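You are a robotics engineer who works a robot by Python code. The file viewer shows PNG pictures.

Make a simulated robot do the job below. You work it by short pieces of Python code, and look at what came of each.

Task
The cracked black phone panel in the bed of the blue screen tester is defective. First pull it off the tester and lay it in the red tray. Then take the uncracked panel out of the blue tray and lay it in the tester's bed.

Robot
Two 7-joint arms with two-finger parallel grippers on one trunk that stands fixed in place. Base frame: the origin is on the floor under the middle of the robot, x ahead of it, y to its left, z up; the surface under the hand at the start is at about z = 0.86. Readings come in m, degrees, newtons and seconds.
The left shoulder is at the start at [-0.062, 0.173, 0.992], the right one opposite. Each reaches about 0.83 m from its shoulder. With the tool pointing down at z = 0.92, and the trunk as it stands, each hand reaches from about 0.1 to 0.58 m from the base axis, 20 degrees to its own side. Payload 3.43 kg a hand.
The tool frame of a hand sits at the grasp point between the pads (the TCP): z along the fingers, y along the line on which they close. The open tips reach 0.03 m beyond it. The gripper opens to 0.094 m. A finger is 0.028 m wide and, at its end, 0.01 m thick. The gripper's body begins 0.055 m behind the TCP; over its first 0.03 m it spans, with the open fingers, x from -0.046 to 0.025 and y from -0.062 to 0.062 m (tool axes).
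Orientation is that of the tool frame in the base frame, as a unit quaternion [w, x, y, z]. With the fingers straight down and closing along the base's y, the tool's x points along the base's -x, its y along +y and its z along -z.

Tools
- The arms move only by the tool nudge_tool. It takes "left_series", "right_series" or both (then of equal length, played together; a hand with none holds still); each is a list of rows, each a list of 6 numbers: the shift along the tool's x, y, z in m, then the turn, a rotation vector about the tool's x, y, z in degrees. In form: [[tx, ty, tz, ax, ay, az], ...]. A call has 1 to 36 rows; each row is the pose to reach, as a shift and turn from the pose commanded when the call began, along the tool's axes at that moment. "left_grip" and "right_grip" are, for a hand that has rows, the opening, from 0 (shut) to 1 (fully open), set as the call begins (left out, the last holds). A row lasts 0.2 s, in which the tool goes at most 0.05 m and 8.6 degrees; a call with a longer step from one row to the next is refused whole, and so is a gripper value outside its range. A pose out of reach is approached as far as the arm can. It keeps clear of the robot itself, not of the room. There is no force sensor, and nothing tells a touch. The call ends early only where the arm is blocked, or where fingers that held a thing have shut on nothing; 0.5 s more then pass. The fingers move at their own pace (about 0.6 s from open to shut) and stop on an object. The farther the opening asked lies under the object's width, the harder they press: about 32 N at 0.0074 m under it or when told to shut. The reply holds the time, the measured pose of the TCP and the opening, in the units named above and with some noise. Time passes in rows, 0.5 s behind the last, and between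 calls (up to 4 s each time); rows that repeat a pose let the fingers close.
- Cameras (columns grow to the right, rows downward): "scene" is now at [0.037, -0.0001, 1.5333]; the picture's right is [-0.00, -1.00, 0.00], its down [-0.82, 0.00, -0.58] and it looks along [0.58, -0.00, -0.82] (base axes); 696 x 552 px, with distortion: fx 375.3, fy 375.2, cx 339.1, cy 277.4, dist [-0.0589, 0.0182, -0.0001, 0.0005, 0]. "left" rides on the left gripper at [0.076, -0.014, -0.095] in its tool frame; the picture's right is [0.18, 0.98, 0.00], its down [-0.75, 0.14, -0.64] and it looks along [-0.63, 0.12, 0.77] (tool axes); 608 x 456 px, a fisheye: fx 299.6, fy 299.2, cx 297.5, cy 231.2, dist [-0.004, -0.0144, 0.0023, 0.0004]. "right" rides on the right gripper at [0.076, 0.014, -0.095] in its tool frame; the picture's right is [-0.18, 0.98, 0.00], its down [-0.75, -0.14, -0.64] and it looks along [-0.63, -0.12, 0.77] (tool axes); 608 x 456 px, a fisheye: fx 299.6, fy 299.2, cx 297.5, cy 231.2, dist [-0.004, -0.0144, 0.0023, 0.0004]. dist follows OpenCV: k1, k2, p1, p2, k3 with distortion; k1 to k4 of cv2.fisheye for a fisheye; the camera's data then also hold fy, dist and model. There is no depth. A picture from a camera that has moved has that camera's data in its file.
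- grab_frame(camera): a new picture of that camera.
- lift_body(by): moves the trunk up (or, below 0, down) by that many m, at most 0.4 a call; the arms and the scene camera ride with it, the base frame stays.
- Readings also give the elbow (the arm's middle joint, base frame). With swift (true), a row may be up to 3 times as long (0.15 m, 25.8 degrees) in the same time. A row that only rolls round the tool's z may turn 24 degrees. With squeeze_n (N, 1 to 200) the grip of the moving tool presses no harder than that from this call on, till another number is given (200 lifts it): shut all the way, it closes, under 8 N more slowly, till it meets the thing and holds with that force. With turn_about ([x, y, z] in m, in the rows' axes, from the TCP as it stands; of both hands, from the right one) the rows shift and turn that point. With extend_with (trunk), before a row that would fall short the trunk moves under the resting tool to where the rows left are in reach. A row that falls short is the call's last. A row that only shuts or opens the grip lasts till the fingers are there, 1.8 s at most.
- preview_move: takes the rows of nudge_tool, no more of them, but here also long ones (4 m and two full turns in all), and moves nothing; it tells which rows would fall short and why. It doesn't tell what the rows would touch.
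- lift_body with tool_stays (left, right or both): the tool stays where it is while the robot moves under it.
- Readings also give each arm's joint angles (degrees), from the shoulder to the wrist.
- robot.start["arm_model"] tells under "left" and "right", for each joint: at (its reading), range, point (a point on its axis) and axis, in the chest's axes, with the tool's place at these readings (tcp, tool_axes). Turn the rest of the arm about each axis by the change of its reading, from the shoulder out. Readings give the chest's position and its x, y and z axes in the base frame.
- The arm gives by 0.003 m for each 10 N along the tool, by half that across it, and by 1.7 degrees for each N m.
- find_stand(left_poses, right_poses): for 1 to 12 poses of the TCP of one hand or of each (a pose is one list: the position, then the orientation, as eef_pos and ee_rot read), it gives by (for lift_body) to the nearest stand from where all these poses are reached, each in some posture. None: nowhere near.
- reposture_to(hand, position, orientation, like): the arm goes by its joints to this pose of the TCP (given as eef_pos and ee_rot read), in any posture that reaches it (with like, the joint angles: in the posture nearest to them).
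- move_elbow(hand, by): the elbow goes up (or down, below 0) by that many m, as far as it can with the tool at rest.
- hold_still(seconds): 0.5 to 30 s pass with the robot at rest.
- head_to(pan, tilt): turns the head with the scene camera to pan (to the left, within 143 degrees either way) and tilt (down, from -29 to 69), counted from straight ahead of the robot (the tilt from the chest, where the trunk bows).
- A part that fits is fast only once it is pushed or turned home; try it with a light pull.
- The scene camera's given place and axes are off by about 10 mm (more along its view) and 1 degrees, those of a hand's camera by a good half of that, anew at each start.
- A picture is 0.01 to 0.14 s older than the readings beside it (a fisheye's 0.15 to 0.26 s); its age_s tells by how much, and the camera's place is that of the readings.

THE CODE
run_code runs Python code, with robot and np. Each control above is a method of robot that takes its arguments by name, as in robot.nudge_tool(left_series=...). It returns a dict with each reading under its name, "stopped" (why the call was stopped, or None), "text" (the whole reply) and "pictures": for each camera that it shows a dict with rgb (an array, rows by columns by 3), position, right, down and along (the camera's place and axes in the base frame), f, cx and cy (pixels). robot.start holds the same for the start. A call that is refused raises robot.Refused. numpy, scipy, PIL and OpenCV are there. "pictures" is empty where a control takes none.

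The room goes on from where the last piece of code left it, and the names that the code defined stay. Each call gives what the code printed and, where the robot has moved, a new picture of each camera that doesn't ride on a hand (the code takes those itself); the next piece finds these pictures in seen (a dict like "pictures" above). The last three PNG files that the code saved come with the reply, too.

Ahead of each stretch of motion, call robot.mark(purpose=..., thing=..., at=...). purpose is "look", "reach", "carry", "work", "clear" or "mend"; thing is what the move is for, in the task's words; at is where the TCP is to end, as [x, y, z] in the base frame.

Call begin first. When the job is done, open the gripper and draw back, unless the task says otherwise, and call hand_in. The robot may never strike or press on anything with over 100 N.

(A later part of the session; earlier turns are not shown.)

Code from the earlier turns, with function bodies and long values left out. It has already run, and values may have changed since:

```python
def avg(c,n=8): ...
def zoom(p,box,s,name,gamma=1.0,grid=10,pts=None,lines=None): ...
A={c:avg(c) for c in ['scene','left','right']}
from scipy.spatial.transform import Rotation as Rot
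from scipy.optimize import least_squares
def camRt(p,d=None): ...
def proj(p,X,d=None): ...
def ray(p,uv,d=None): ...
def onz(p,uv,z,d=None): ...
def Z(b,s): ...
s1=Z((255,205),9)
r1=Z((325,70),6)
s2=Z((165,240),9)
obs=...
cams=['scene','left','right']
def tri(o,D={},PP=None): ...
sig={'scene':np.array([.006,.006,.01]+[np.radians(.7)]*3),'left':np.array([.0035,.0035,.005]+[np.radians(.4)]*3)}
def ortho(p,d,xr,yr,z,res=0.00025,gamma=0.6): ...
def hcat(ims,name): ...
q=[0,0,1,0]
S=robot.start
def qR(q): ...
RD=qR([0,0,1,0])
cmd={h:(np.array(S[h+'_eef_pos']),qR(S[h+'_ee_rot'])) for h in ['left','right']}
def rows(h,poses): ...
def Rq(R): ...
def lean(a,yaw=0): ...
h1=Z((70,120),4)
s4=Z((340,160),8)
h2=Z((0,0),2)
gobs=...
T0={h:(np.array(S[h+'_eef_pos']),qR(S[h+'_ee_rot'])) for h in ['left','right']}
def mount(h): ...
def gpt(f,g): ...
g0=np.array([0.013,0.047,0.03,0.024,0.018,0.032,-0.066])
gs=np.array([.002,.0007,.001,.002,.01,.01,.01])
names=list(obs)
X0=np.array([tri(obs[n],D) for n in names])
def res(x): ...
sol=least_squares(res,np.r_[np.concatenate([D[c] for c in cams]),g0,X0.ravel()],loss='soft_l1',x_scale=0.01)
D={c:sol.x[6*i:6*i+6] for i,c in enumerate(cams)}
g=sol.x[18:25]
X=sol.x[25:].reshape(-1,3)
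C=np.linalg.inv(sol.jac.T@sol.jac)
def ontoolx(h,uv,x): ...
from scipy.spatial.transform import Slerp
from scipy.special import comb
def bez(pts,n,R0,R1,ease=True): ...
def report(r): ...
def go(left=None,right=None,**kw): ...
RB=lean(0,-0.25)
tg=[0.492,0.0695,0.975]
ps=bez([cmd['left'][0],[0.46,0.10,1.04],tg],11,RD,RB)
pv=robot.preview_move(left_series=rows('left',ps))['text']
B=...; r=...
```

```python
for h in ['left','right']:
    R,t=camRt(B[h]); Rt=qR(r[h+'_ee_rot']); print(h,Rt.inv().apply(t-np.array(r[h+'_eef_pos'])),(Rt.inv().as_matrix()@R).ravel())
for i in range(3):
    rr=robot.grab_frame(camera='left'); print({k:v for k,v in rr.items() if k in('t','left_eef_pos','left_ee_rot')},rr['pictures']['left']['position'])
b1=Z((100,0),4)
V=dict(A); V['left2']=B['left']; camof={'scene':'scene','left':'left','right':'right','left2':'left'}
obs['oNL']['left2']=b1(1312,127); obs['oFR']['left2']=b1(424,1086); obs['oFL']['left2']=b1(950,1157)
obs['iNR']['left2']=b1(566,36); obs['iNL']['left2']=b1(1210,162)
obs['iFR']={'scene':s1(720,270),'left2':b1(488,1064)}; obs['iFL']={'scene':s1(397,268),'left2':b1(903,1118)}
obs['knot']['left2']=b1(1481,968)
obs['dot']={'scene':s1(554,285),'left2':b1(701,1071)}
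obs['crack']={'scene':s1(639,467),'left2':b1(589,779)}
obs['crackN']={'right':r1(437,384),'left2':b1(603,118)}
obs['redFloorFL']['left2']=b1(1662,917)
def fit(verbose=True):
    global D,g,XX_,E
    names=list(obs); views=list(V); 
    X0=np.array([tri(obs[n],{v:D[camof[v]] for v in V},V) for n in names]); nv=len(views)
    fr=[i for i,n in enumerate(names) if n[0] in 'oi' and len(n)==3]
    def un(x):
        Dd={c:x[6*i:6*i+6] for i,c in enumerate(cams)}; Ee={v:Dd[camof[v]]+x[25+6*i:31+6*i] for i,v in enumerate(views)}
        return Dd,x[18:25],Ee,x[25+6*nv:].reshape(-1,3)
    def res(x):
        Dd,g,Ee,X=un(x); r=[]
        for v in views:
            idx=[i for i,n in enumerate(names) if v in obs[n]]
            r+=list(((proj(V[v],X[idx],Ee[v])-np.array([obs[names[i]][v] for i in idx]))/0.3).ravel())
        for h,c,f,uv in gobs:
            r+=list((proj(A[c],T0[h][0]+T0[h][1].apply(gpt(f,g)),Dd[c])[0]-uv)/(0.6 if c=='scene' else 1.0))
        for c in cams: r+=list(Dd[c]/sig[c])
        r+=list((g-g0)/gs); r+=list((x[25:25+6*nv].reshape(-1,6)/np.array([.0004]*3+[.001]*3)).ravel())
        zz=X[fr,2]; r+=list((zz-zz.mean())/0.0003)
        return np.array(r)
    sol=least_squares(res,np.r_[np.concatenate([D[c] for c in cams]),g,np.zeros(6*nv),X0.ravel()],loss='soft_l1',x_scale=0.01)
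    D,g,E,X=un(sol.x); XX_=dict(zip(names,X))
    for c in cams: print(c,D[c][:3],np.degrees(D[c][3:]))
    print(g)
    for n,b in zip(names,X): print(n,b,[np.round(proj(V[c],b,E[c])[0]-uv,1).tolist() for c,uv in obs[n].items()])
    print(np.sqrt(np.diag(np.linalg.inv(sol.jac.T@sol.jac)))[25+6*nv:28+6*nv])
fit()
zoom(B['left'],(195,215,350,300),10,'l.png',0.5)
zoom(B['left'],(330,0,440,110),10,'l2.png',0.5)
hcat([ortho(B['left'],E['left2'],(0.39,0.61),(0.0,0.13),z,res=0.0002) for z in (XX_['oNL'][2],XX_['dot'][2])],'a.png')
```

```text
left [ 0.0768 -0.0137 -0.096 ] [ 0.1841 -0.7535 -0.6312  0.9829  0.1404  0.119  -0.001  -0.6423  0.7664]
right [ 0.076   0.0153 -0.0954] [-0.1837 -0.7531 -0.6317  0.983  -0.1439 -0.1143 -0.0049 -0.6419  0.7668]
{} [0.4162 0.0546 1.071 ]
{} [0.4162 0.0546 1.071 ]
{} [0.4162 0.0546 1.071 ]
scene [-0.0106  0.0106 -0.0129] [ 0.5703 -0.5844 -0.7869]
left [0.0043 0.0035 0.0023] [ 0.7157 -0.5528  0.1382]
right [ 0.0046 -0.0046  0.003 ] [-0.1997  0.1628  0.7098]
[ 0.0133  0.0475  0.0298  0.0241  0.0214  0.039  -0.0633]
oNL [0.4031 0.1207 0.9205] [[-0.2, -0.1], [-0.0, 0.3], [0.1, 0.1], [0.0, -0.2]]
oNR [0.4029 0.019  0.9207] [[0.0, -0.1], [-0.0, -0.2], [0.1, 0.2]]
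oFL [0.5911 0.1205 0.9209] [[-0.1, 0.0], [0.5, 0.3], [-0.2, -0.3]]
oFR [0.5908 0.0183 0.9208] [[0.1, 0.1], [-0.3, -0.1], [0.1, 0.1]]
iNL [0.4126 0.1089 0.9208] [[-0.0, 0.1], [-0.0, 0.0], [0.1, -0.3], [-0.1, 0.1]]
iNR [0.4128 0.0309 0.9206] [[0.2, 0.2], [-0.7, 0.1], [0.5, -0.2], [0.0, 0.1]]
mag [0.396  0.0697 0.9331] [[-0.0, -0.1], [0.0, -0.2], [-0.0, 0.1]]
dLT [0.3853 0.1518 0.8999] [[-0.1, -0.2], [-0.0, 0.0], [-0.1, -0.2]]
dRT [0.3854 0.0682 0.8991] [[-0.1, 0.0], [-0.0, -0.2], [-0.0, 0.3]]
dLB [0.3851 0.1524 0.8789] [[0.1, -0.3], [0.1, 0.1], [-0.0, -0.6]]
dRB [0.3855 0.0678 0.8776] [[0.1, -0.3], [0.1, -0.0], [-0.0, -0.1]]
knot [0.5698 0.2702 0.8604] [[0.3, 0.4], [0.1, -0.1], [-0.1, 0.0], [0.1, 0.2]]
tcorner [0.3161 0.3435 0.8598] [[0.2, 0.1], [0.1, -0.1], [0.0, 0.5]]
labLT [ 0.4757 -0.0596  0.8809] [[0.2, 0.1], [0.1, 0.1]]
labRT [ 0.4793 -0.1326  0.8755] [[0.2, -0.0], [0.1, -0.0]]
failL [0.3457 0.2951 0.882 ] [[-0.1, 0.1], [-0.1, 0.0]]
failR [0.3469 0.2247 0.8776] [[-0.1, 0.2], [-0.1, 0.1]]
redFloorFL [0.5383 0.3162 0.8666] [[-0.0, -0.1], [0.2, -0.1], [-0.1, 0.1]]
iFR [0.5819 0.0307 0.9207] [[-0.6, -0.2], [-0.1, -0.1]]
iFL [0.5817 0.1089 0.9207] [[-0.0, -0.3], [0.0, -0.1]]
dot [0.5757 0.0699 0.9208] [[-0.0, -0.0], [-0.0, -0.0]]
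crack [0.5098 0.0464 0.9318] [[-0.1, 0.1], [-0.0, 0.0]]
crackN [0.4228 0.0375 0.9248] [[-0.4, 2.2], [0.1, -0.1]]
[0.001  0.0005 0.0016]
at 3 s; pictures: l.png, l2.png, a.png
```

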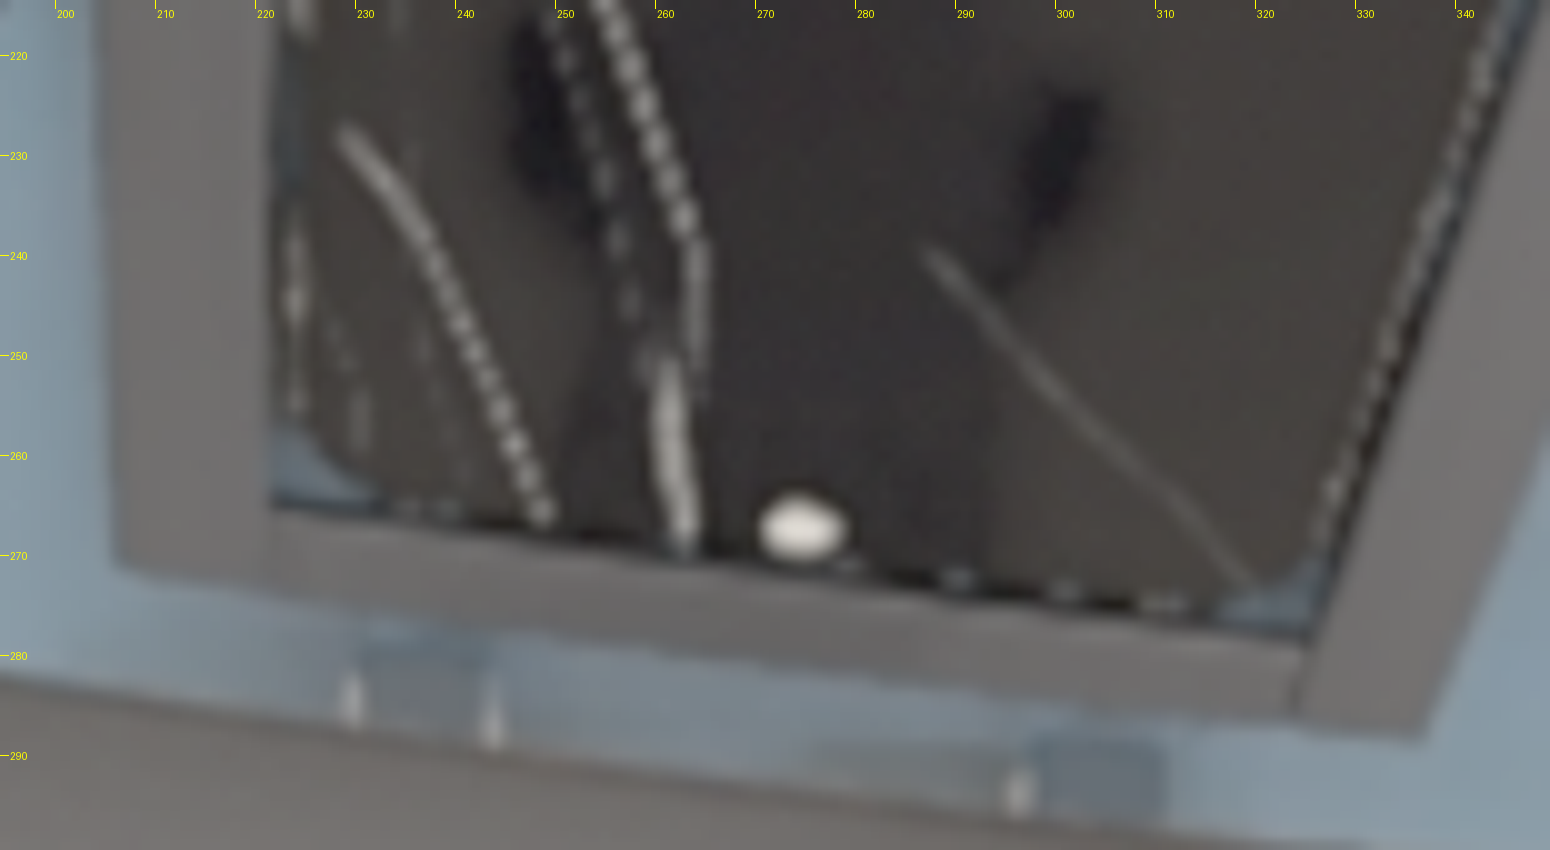

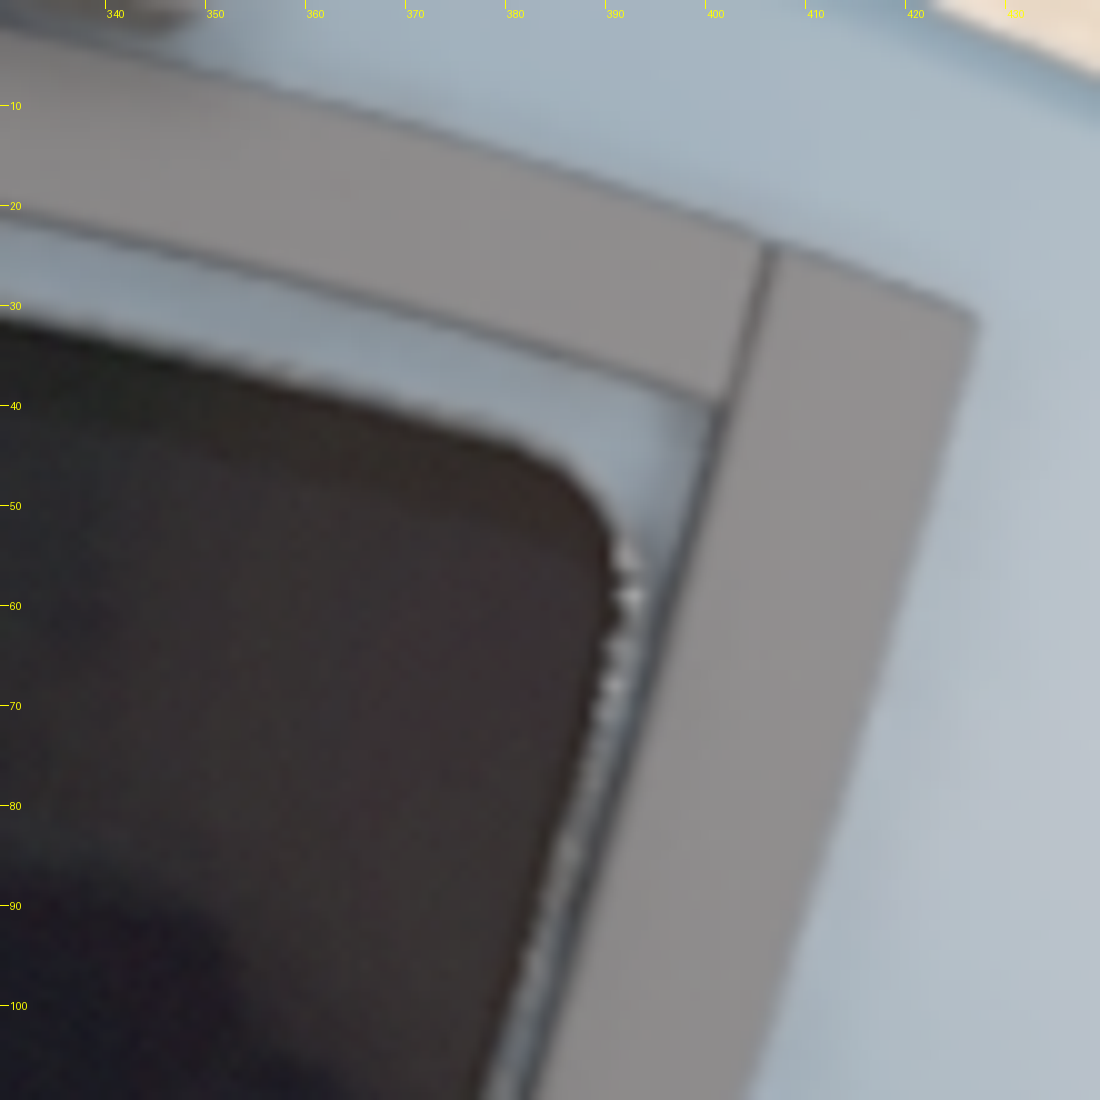

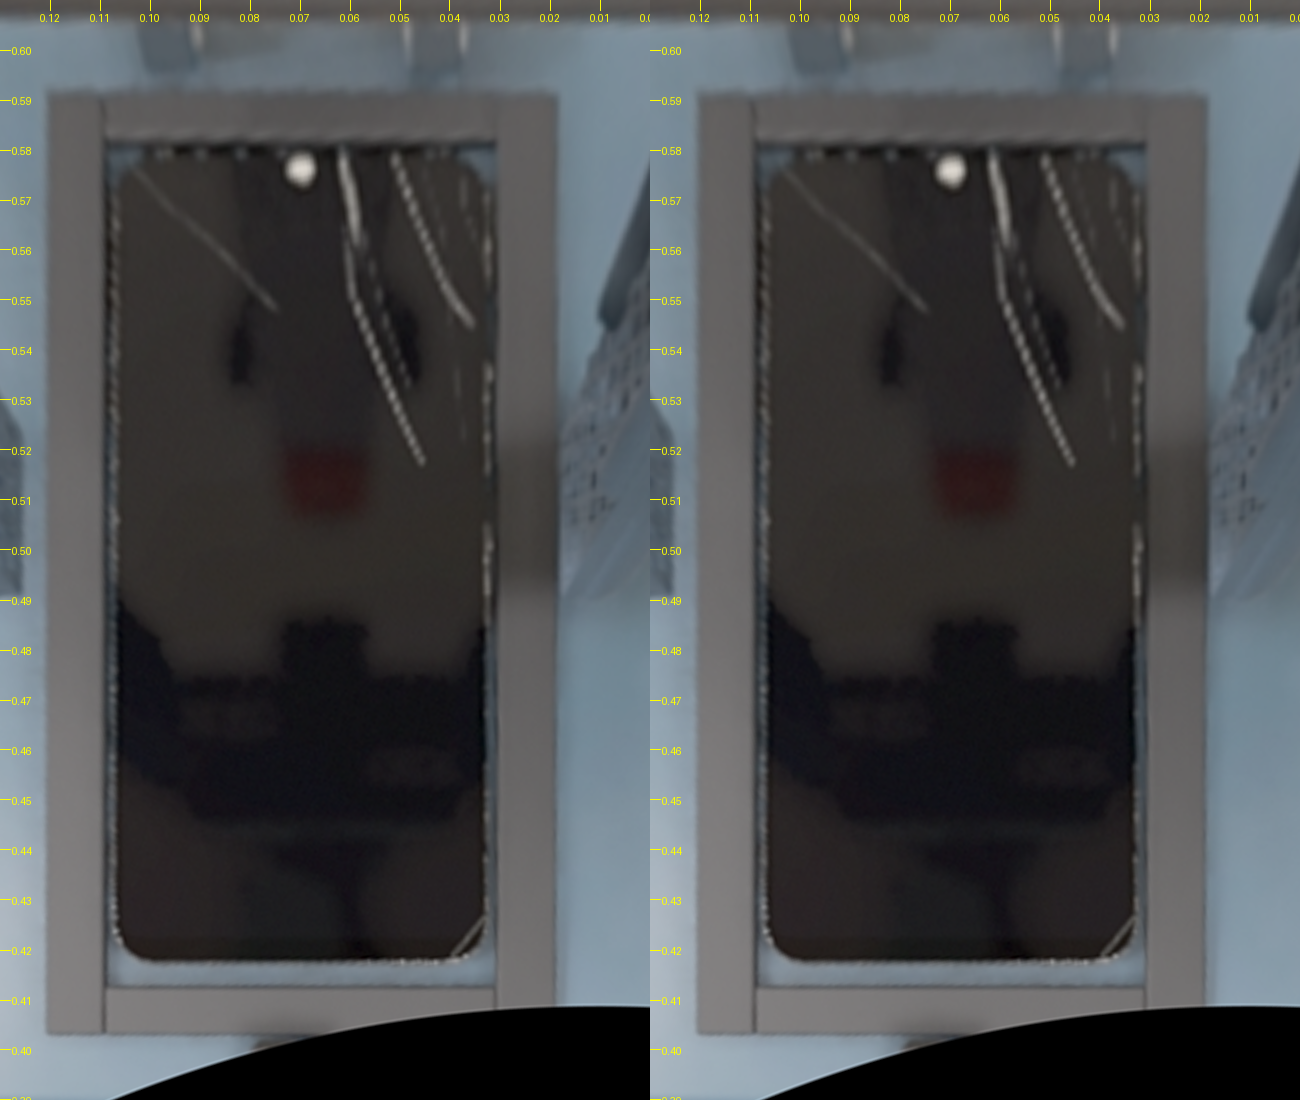

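```python
for k in ['dot','crack','crackN']: obs.pop(k,None)
# nominal mounts
MN={}
for h in ['left','right']:
    sg=1 if h=='left' else -1
    M=np.array([[0.1836*sg,-0.7533,-0.6316],[0.983,0.1415*sg,0.1168*sg],[0,-0.6422,0.7665]]); U,_,Vt=np.linalg.svd(M); MN[h]=(mount(h),U@Vt)
def handcam(h,p,R,m,base):
    t0,M=MN[h]; t=t0+M@m[:3]; M=M@Rot.from_rotvec(m[3:]).as_matrix(); W=R.as_matrix()@M
    o=dict(base); o.update(position=p+R.apply(t),right=W[:,0],down=W[:,1],along=W[:,2]); return o
def toolfromcam(h,pic):
    R,t=camRt(pic); Rt=Rot.from_matrix(R@MN[h][1].T); return t-Rt.apply(MN[h][0]),Rt
HV={'left':dict(h='left',pic=A['left'],read=T0['left'],cmd=(T0['left'][0],RD)),
    'right':dict(h='right',pic=A['right'],read=T0['right'],cmd=(T0['right'][0],RD)),
    'left2':dict(h='left',pic=B['left'],read=(np.array(r['left_eef_pos']),qR(r['left_ee_rot'])),cmd=cmd['left'])}
def fit2(show=True):
    global CAM,TOOL,MT,XX_,OFF,g
    names=list(obs); hv=list(HV); nv=len(hv)
    fr=[i for i,n in enumerate(names) if n[0] in 'oi' and len(n)==3]
    tc={v:toolfromcam(HV[v]['h'],HV[v]['pic']) for v in hv}
    def un(x):
        m={'scene':x[:6],'left':x[6:12],'right':x[12:18]}; off={'left':x[25:28],'right':x[28:31]}
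        tool={v:(HV[v]['read'][0]+x[31+6*i:34+6*i],Rot.from_rotvec(x[34+6*i:37+6*i])*HV[v]['read'][1]) for i,v in enumerate(hv)}
        cam={v:handcam(HV[v]['h'],*tool[v],m[HV[v]['h']],HV[v]['pic']) for v in hv}
        R,t=camRt(A['scene'],m['scene']); cam['scene']=dict(A['scene'],position=t,right=R[:,0],down=R[:,1],along=R[:,2])
        return m,x[18:25],off,tool,cam,x[31+6*nv:].reshape(-1,3)
    def res(x):
        m,g,off,tool,cam,X=un(x); r=[]
        for v in cam:
            idx=[i for i,n in enumerate(names) if v in obs[n]]
            r+=list(((proj(cam[v],X[idx])-np.array([obs[names[i]][v] for i in idx]))/0.3).ravel())
        for h,c,f,uv in gobs: r+=list((proj(cam[c],tool[h][0]+tool[h][1].apply(gpt(f,g)))[0]-uv)/(0.5 if c=='scene' else 0.7))
        for c in cams: r+=list(m[c]/sig[c])
        r+=list((g-g0)/gs)
        for h in off: r+=list(off[h]/0.002)
        for v in hv:
            H=HV[v]; L=[(H['read'],0.0008,0.003),(tc[v],0.0009,0.003)]
            if H['cmd'] is not None: L.append(((H['cmd'][0]+off[H['h']],H['cmd'][1]),0.0005,0.003))
            for (p,R),sp,sr in L: r+=list((tool[v][0]-p)/sp)+list((tool[v][1]*R.inv()).as_rotvec()/sr)
        zz=X[fr,2]; r+=list((zz-zz.mean())/0.0002)
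        return np.array(r)
    x0=np.r_[np.concatenate([D[c] for c in cams]),g,np.zeros(6+6*nv)]
    cam=un(x0)[4]; X0=np.array([tri(obs[n],{},cam) for n in names])
    sol=least_squares(res,np.r_[x0,X0.ravel()],loss='soft_l1',f_scale=1.5,x_scale=0.01)
    MT,g,OFF,TOOL,CAM,X=un(sol.x); XX_=dict(zip(names,X))
    print(g,OFF)
    for v in hv: print(v,TOOL[v][0],(TOOL[v][1]*RD.inv()).as_rotvec(degrees=True))
    if show:
        for n,b in zip(names,X): print(n,b,[np.round(proj(CAM[c],b)[0]-uv,1).tolist() for c,uv in obs[n].items()])
fit2()
print('tip gap',TOOL['left2'][0][2]-g[2]-XX_['iNL'][2])
```

```text
[ 0.0133  0.0473  0.0297  0.0236  0.0214  0.039  -0.063 ] {'left': array([-0.0001, -0.0005, -0.0001]), 'right': array([0.0009, 0.0002, 0.0002])}
left [0.3475 0.2519 1.1048] [-0.0475  0.0289 -0.0065]
right [ 0.3553 -0.078   1.1533] [ 0.044  -0.0385 -0.0671]
left2 [0.4919 0.0689 0.9751] [ 0.0524  0.022  -0.1154]
oNL [0.4038 0.1203 0.9187] [[-0.1, -0.1], [0.0, 0.3], [-0.1, 0.2], [0.1, -0.3]]
oNR [0.4035 0.0185 0.9188] [[0.1, 0.0], [0.1, -0.3], [-0.0, 0.3]]
oFL [0.5918 0.1201 0.9188] [[-0.1, -0.0], [0.2, 0.2], [-0.1, -0.2]]
oFR [0.5913 0.0179 0.9188] [[0.1, 0.1], [-0.2, -0.2], [0.1, 0.2]]
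iNL [0.4133 0.1085 0.9188] [[0.1, 0.1], [0.1, 0.1], [-0.1, -0.3], [0.0, 0.1]]
iNR [0.4135 0.0304 0.9187] [[0.3, 0.2], [-0.5, 0.1], [0.4, -0.1], [0.0, 0.1]]
mag [0.3964 0.0694 0.9317] [[-0.0, -0.1], [0.0, -0.2], [-0.0, 0.1]]
dLT [0.3855 0.1515 0.8984] [[-0.1, -0.2], [-0.0, 0.0], [-0.1, -0.2]]
dRT [0.3858 0.0678 0.8976] [[-0.1, 0.0], [-0.0, -0.3], [0.0, 0.3]]
dLB [0.3854 0.1521 0.8772] [[0.0, -0.4], [0.1, 0.2], [-0.1, -0.6]]
dRB [0.3858 0.0674 0.8759] [[0.1, -0.3], [0.1, -0.1], [-0.0, -0.1]]
knot [0.5709 0.2705 0.8575] [[0.2, 0.2], [0.1, -0.1], [-0.0, 0.1], [0.1, 0.1]]
tcorner [0.3159 0.3434 0.8583] [[0.0, 0.1], [0.0, -0.1], [0.0, 0.3]]
labLT [ 0.4761 -0.0603  0.8792] [[0.2, 0.2], [0.2, 0.1]]
labRT [ 0.4786 -0.1331  0.8759] [[0.3, -0.0], [0.2, -0.0]]
failL [0.3458 0.295  0.88  ] [[-0.2, 0.2], [-0.1, 0.1]]
failR [0.347  0.2245 0.8758] [[-0.2, 0.2], [-0.1, 0.1]]
redFloorFL [0.5393 0.3168 0.8637] [[-0.0, -0.1], [0.2, 0.0], [-0.1, 0.0]]
iFR [0.5823 0.0303 0.9188] [[-0.6, -0.1], [-0.1, -0.0]]
iFL [0.5822 0.1084 0.9188] [[0.1, -0.3], [0.0, -0.1]]
tip gap 0.02656571278859743
at 3 s; pictures: none, as the robot has not moved
```

```python
RB=lean(0,-0.15)
tg=[0.496,0.070,0.9483]
robot.mark(purpose='reach',thing='cracked black phone panel',at=tg)
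r=go(left=bez([cmd['left'][0],[0.496,0.070,0.965],tg],5,cmd['left'][1],RB))
C1=avg('left',6)
print(toolfromcam('left',C1)[0])
zoom(C1,(100,0,520,320),4,'l.png',0.6,grid=20)
def pred(h,pic): return handcam(h,cmd[h][0]+OFF[h],cmd[h][1],MT[h],pic)
hcat([ortho(CAM['left2'],None,(0.39,0.61),(0.0,0.13),0.9188,res=0.0002),ortho(pred('left',C1),None,(0.39,0.61),(0.0,0.13),0.9188,res=0.0002)],'a.png')
```

```text
t 4.1 stopped None chest [-0.0918, -0.0008, 0.996]
left [0.4956, 0.0699, 0.9524] err [-0.0004 -0.0001  0.0041] rot err [-0.11 -0.23  0.15] w 0.088 [-17.4, 46.1, 4.2, 50.8, -25.0, 82.2, 21.9]
right [0.3538, -0.0783, 1.1531] err [-0.0005 -0.0001  0.0001] rot err [-0.11  0.    0.  ] w 0.0938 [-33.0, 18.7, 0.7, 64.2, -22.0, 100.2, 28.8]
[0.495  0.0692 0.9533]
at 4 s; pictures: scene, l.png, a.png
```

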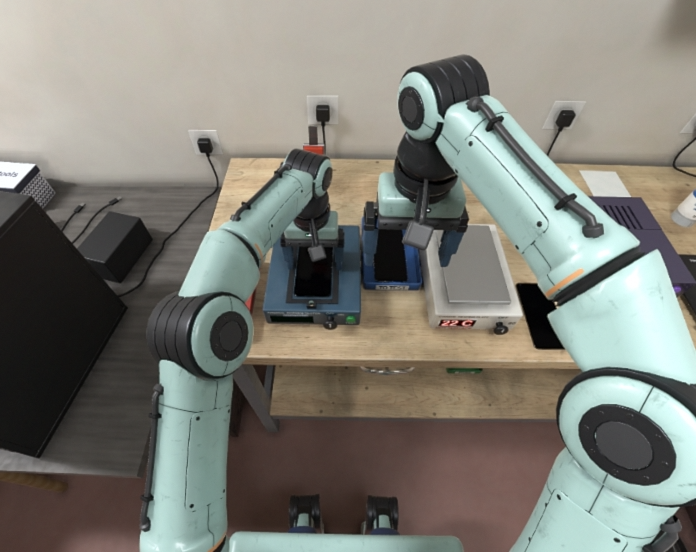

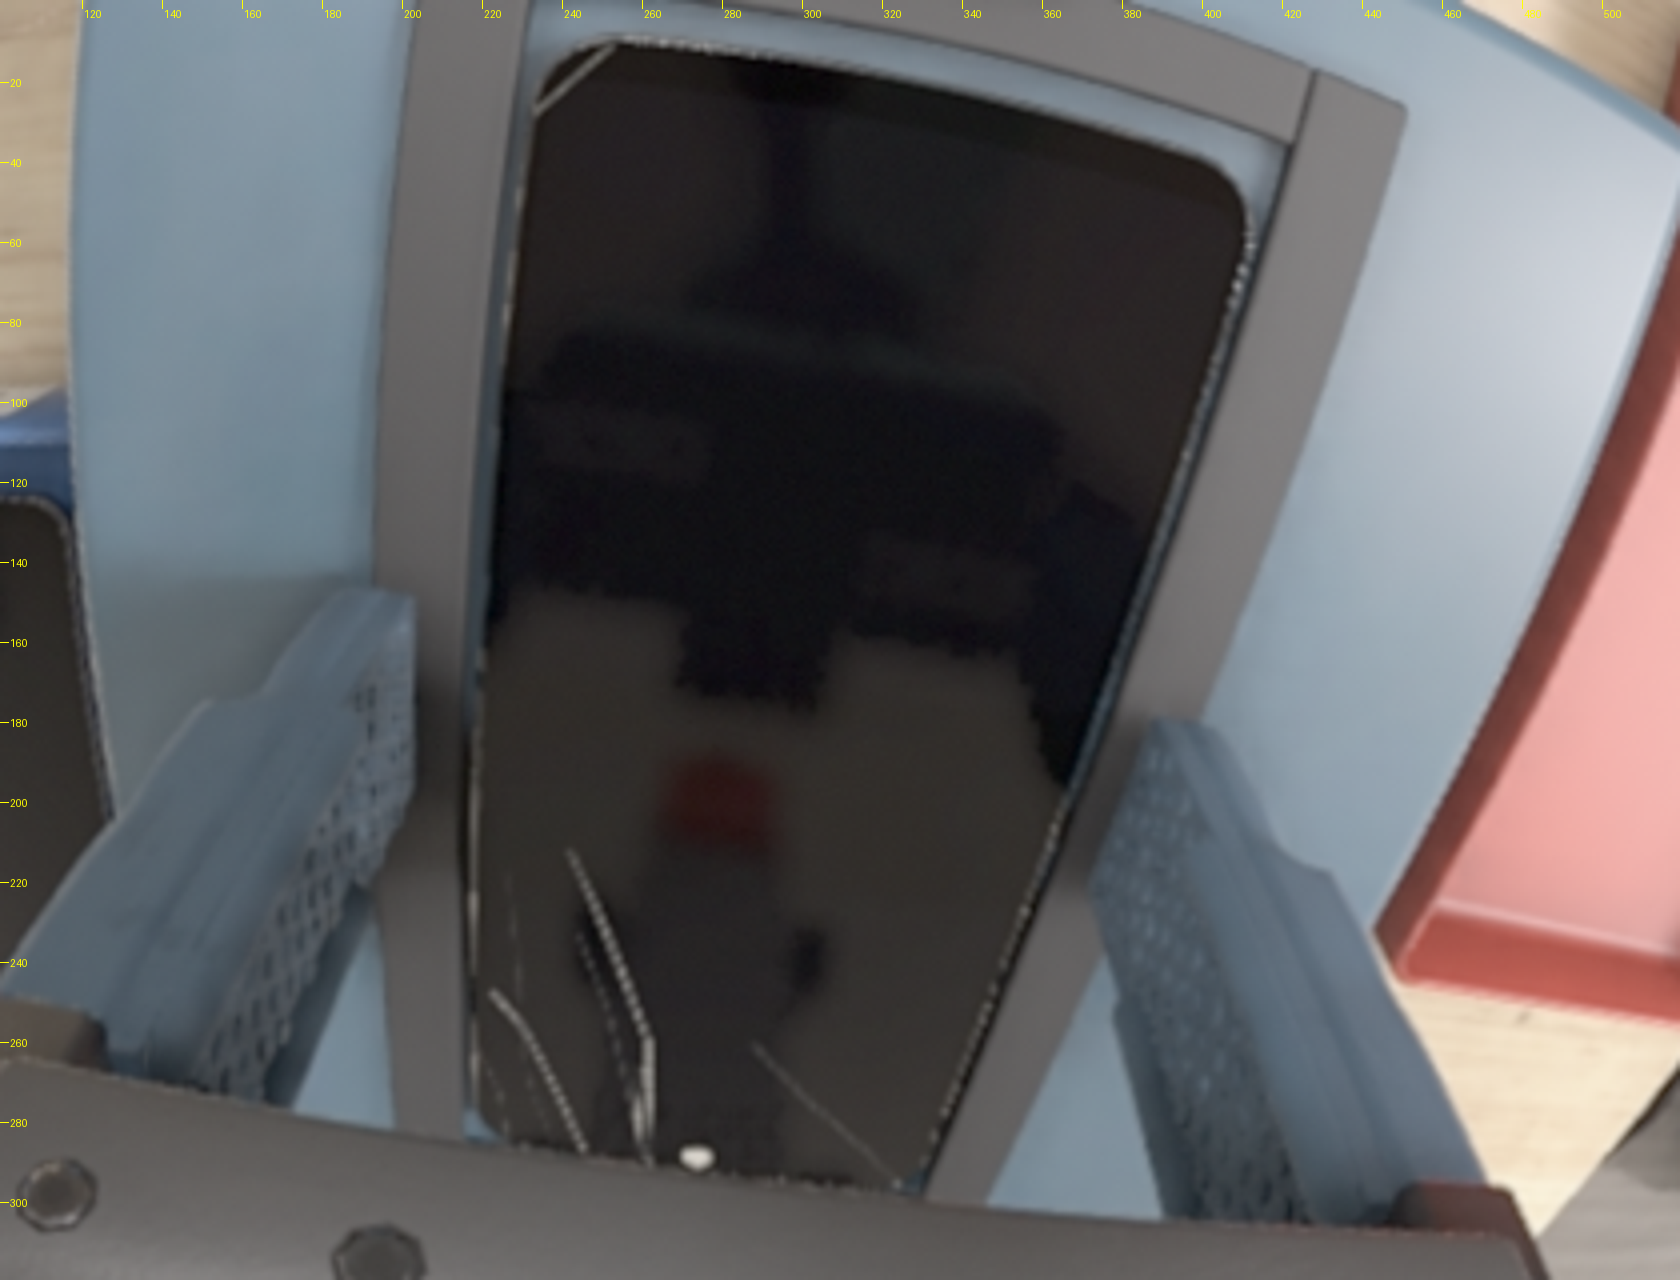

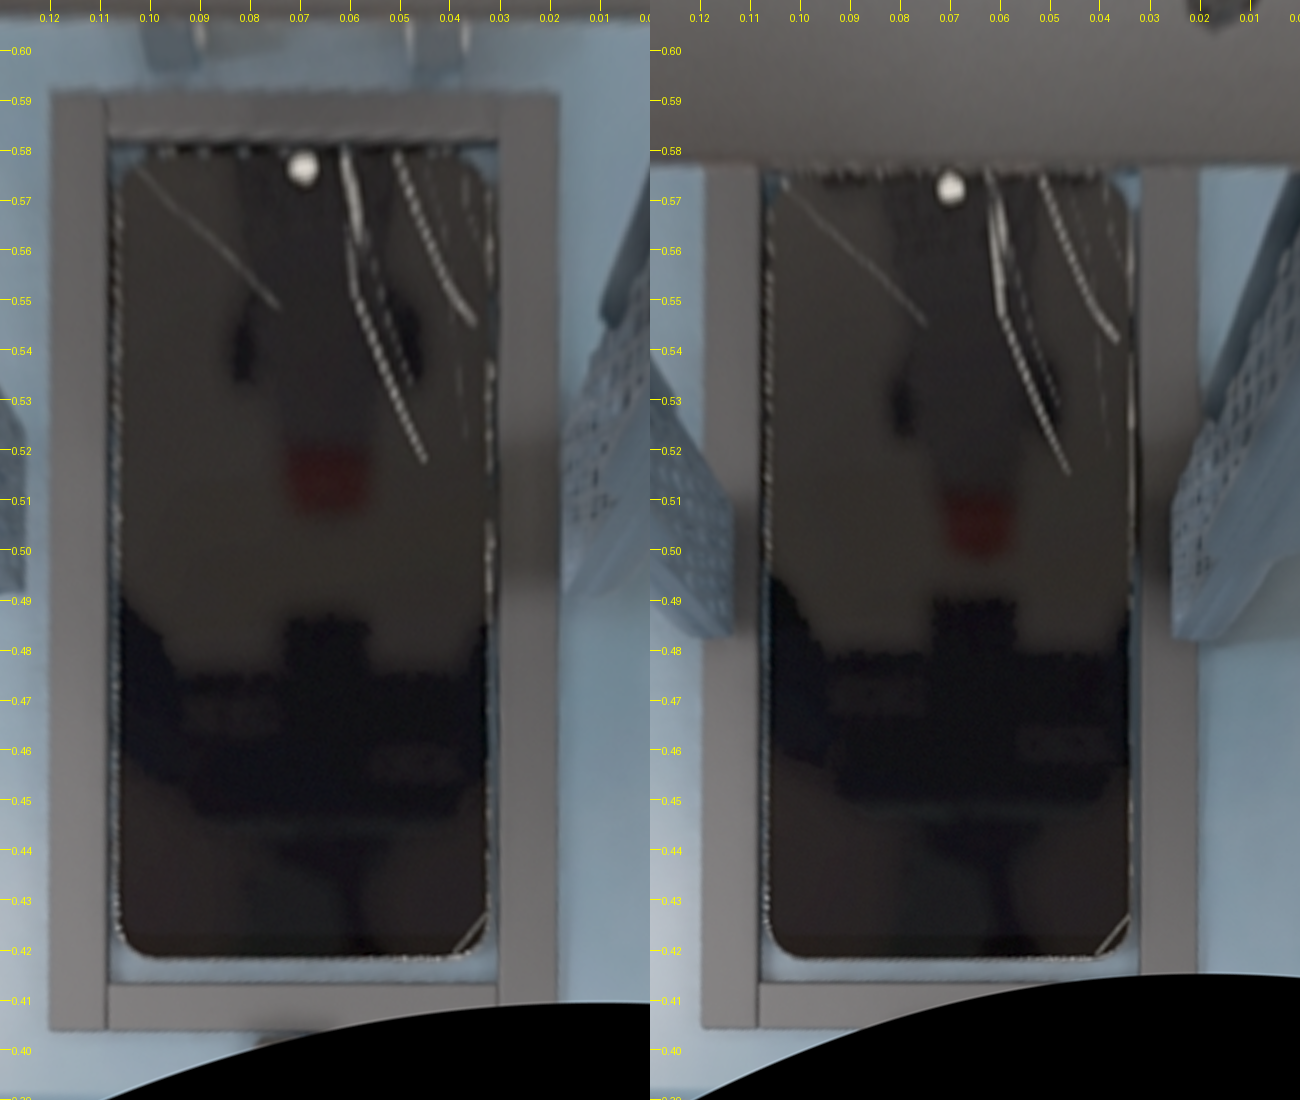

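```python
tg=[0.496,0.070,0.9527]
robot.mark(purpose='reach',thing='cracked black phone panel',at=tg)
r=go(left=[(tg,RB)])
r=go(left=[(tg,RB)],left_grip=0.0,squeeze_n=22)
C2=avg('left',4)
print(toolfromcam('left',C2)[0])
zoom(C2,(100,0,520,320),4,'l.png',0.6,grid=20)
```

```text
t 4.6 stopped None chest [-0.0915, -0.0007, 0.9959]
left [0.496, 0.069, 0.9528] err [ 0.     -0.001   0.0001] rot err [0.   0.11 0.15] w 0.088 [-17.4, 46.4, 4.2, 50.1, -24.9, 82.8, 21.7]
right [0.3542, -0.0782, 1.153] err [-0.0001  0.      0.    ] rot err [-0.11  0.    0.  ] w 0.0938 [-33.0, 18.7, 0.7, 64.1, -22.0, 100.2, 28.8]
t 5.6 stopped None chest [-0.0914, -0.0007, 0.9959]
left [0.4962, 0.069, 0.9528] err [ 0.0002 -0.001   0.0001] rot err [0.   0.   0.15] w 0.0732 [-17.4, 46.4, 4.1, 50.1, -24.9, 82.7, 21.7]
right [0.3543, -0.0782, 1.153] err [0. 0. 0.] rot err [-0.11  0.    0.  ] w 0.0938 [-33.0, 18.7, 0.7, 64.1, -22.0, 100.2, 28.8]
[0.4961 0.07   0.9546]
at 6 s; pictures: scene, l.png
```

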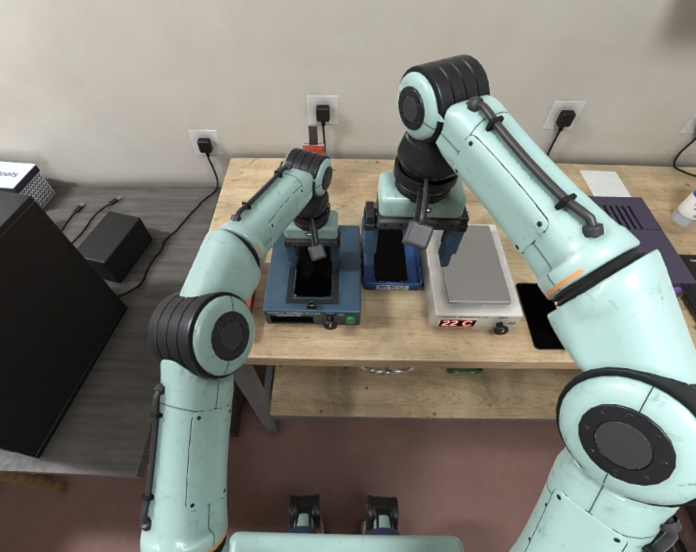

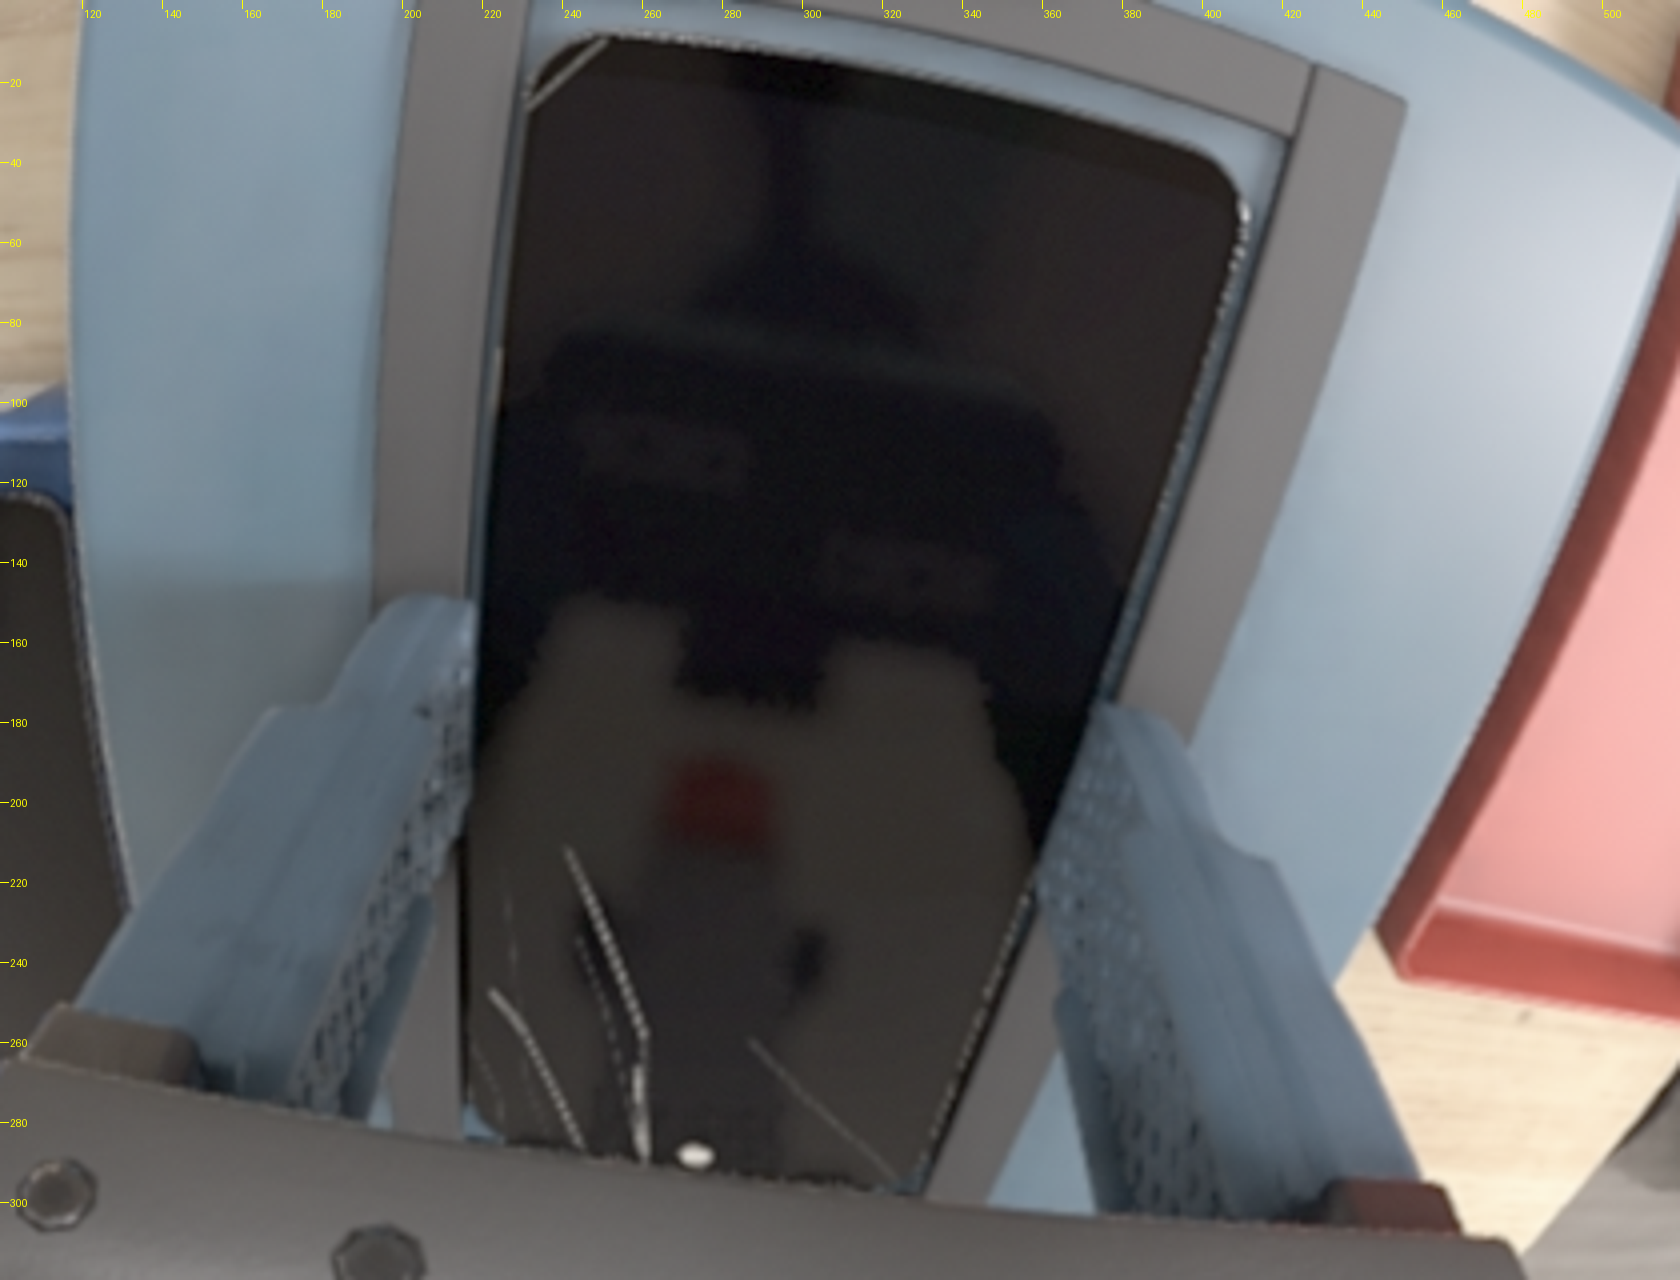

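```python
tg=[0.496,0.070,0.985]
robot.mark(purpose='work',thing='cracked black phone panel',at=tg)
r=go(left=bez([cmd['left'][0],tg],6,RB,RB))
C3=avg('left',4)
print(toolfromcam('left',C3)[0])
zoom(C3,(100,0,520,320),4,'l.png',0.6,grid=20)
zoom(avg('right',4),(325,70,495,265),6,'r.png',0.6)
```

```text
t 7.4 stopped None chest [-0.0914, -0.0007, 0.9959]
left [0.4964, 0.0694, 0.9834] err [ 0.0004 -0.0006 -0.0016] rot err [0.   0.   0.15] w 0.0732 [-18.7, 46.4, 4.1, 44.4, -24.8, 88.4, 20.5]
right [0.3543, -0.0782, 1.153] err [0. 0. 0.] rot err [-0.11  0.    0.  ] w 0.0938 [-33.0, 18.7, 0.7, 64.1, -22.0, 100.2, 28.8]
[0.4966 0.0706 0.9853]
at 7 s; pictures: scene, l.png, r.png
```

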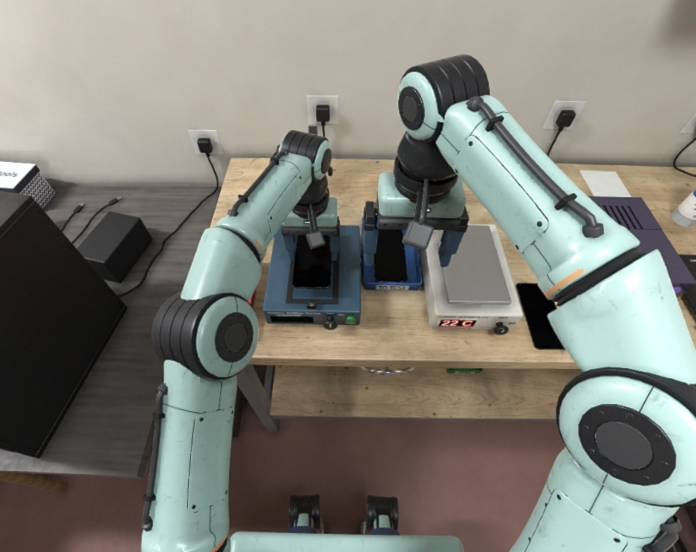

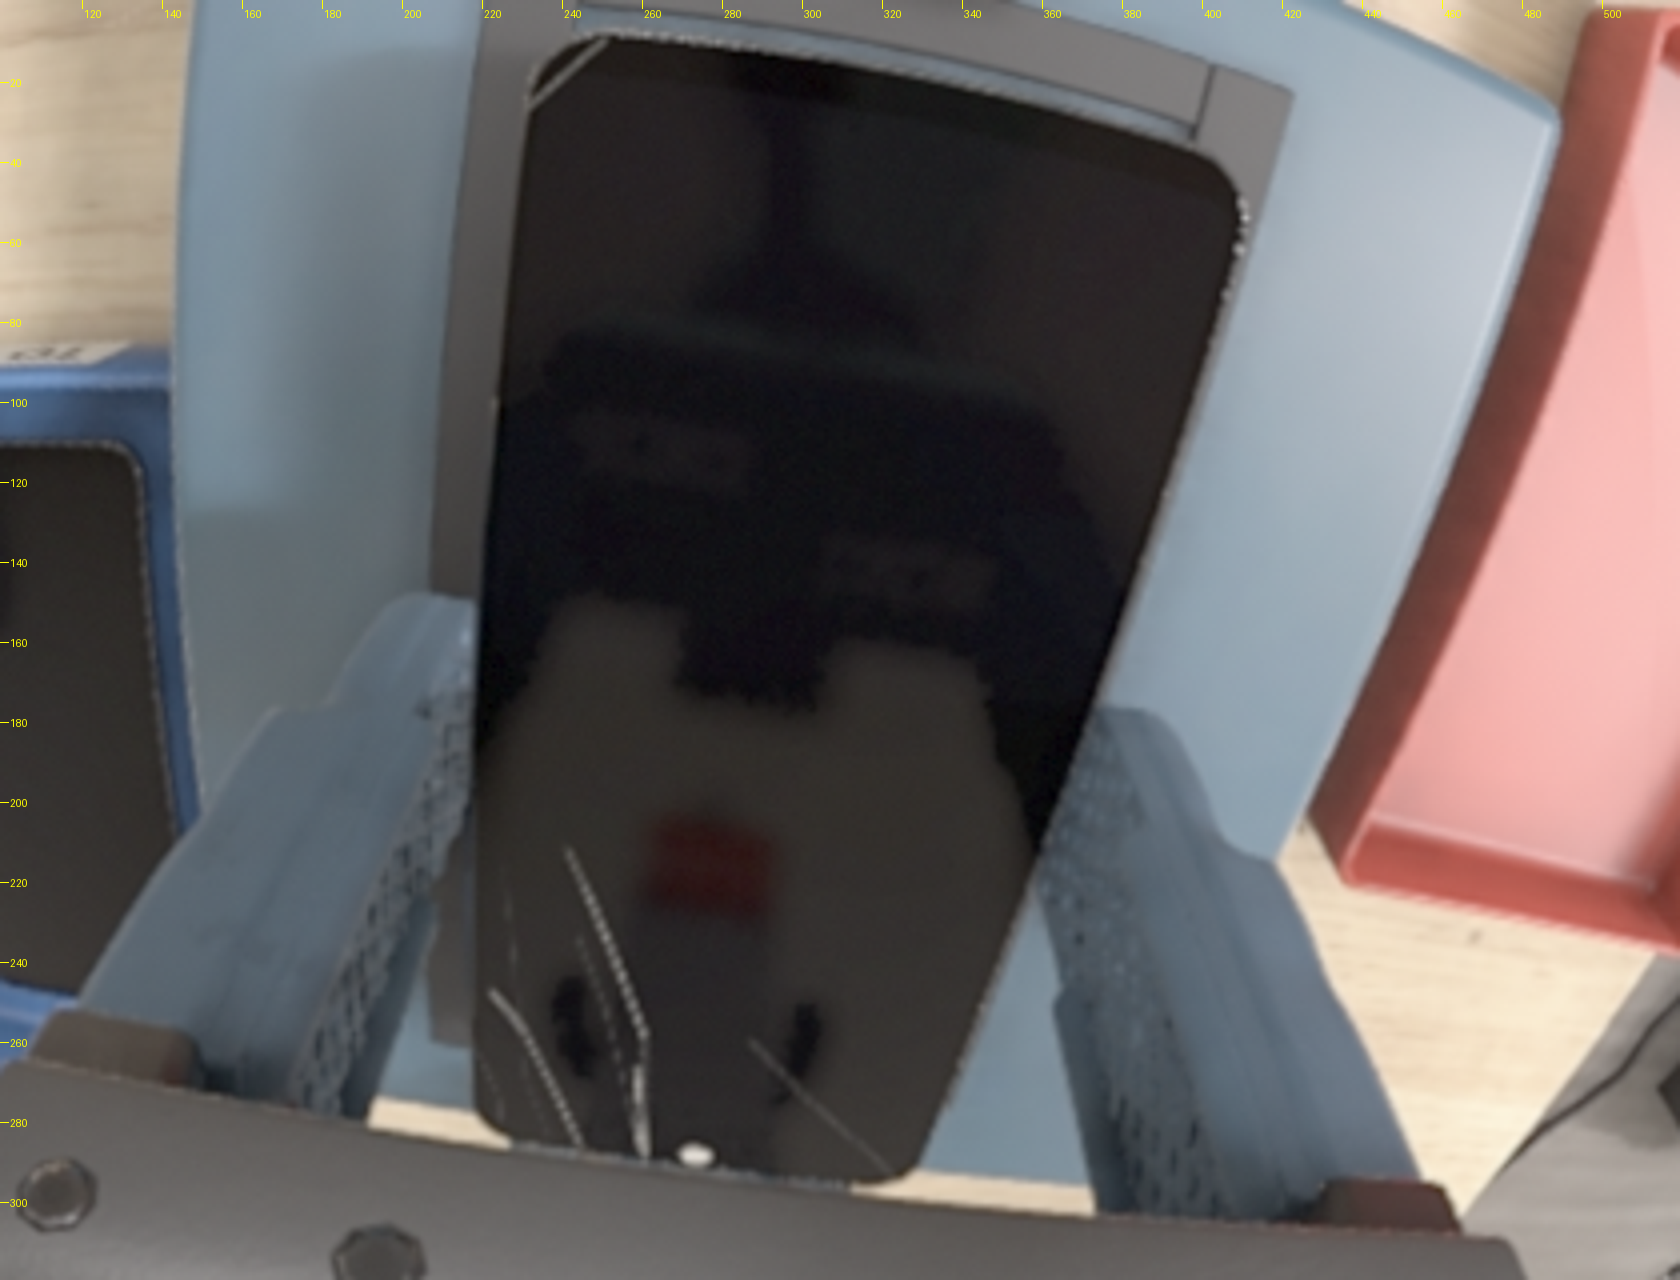

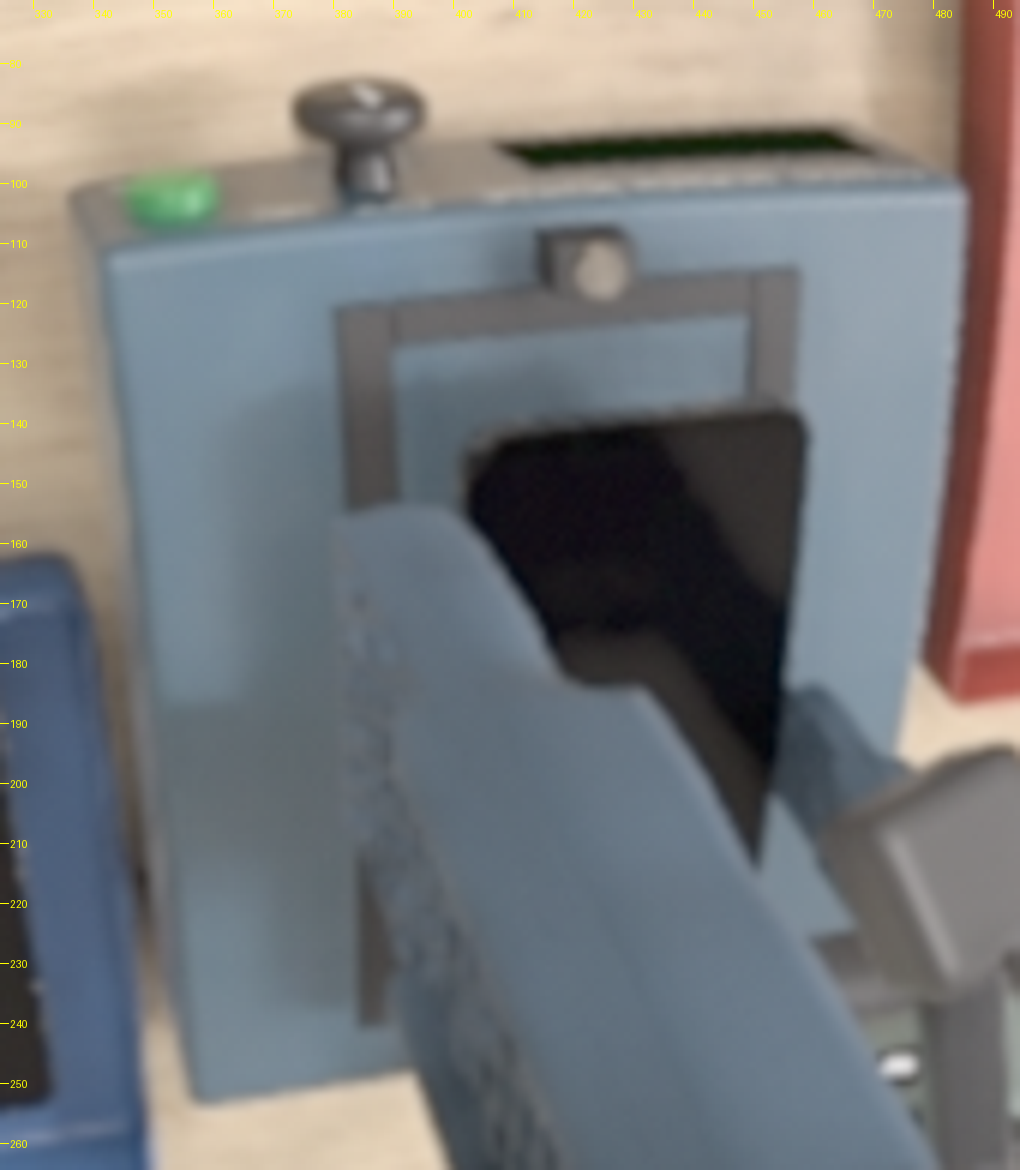

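```python
RT=lean(0,-0.3)
tg=[0.444,0.260,0.925]
ps=bez([cmd['left'][0],[0.47,0.17,0.99],[0.444,0.260,1.005],tg],13,RB,RT)
print(np.array([p for p,_ in ps]))
pv=robot.preview_move(left_series=rows('left',ps))['text']; print(pv)
if 'every row' in pv:
    robot.mark(purpose='carry',thing='cracked black phone panel',at=[0.444,0.260,0.896])
    r=go(left=ps)
    C4=avg('left',6); r4=r; cmd4=cmd['left']
    print(toolfromcam('left',C4)[0])
    zoom(C4,(100,0,520,320),4,'l.png',0.7,grid=20)
    S4=avg('scene',6); R4=avg('right',6)
    zoom(S4,(165,205,375,365),7,'s.png',0.7)
    hcat([ortho(pred('left',C4),None,(0.32,0.58),(0.18,0.34),z) for z in (0.885,0.863)],'a.png')
```

```text
[[0.4951 0.0733 0.9852]
 [0.4926 0.0829 0.9857]
 [0.4886 0.0983 0.9866]
 [0.4832 0.1187 0.9878]
 [0.4767 0.1427 0.989 ]
 [0.4695 0.169  0.9894]
 [0.462  0.1961 0.9878]
 [0.4548 0.2218 0.9822]
 [0.4489 0.2427 0.9703]
 [0.4455 0.2548 0.9536]
 [0.4443 0.2591 0.9383]
 [0.444  0.2599 0.9284]
 [0.444  0.26   0.925 ]]
every row is in reach
t 10.5 stopped None chest [-0.0914, -0.0007, 0.996]
left [0.4429, 0.2607, 0.9242] err [-0.0011  0.0007 -0.0008] rot err [ 0.    0.   -0.04] w 0.0732 [1.7, 27.9, 1.0, 76.4, -21.9, 67.7, 4.1]
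right [0.3544, -0.0782, 1.153] err [0.0001 0.     0.    ] rot err [-0.11  0.    0.  ] w 0.0938 [-33.0, 18.7, 0.7, 64.1, -22.0, 100.2, 28.8]
[0.4437 0.2609 0.9248]
at 11 s; pictures: scene, l.png, s.png, a.png
```

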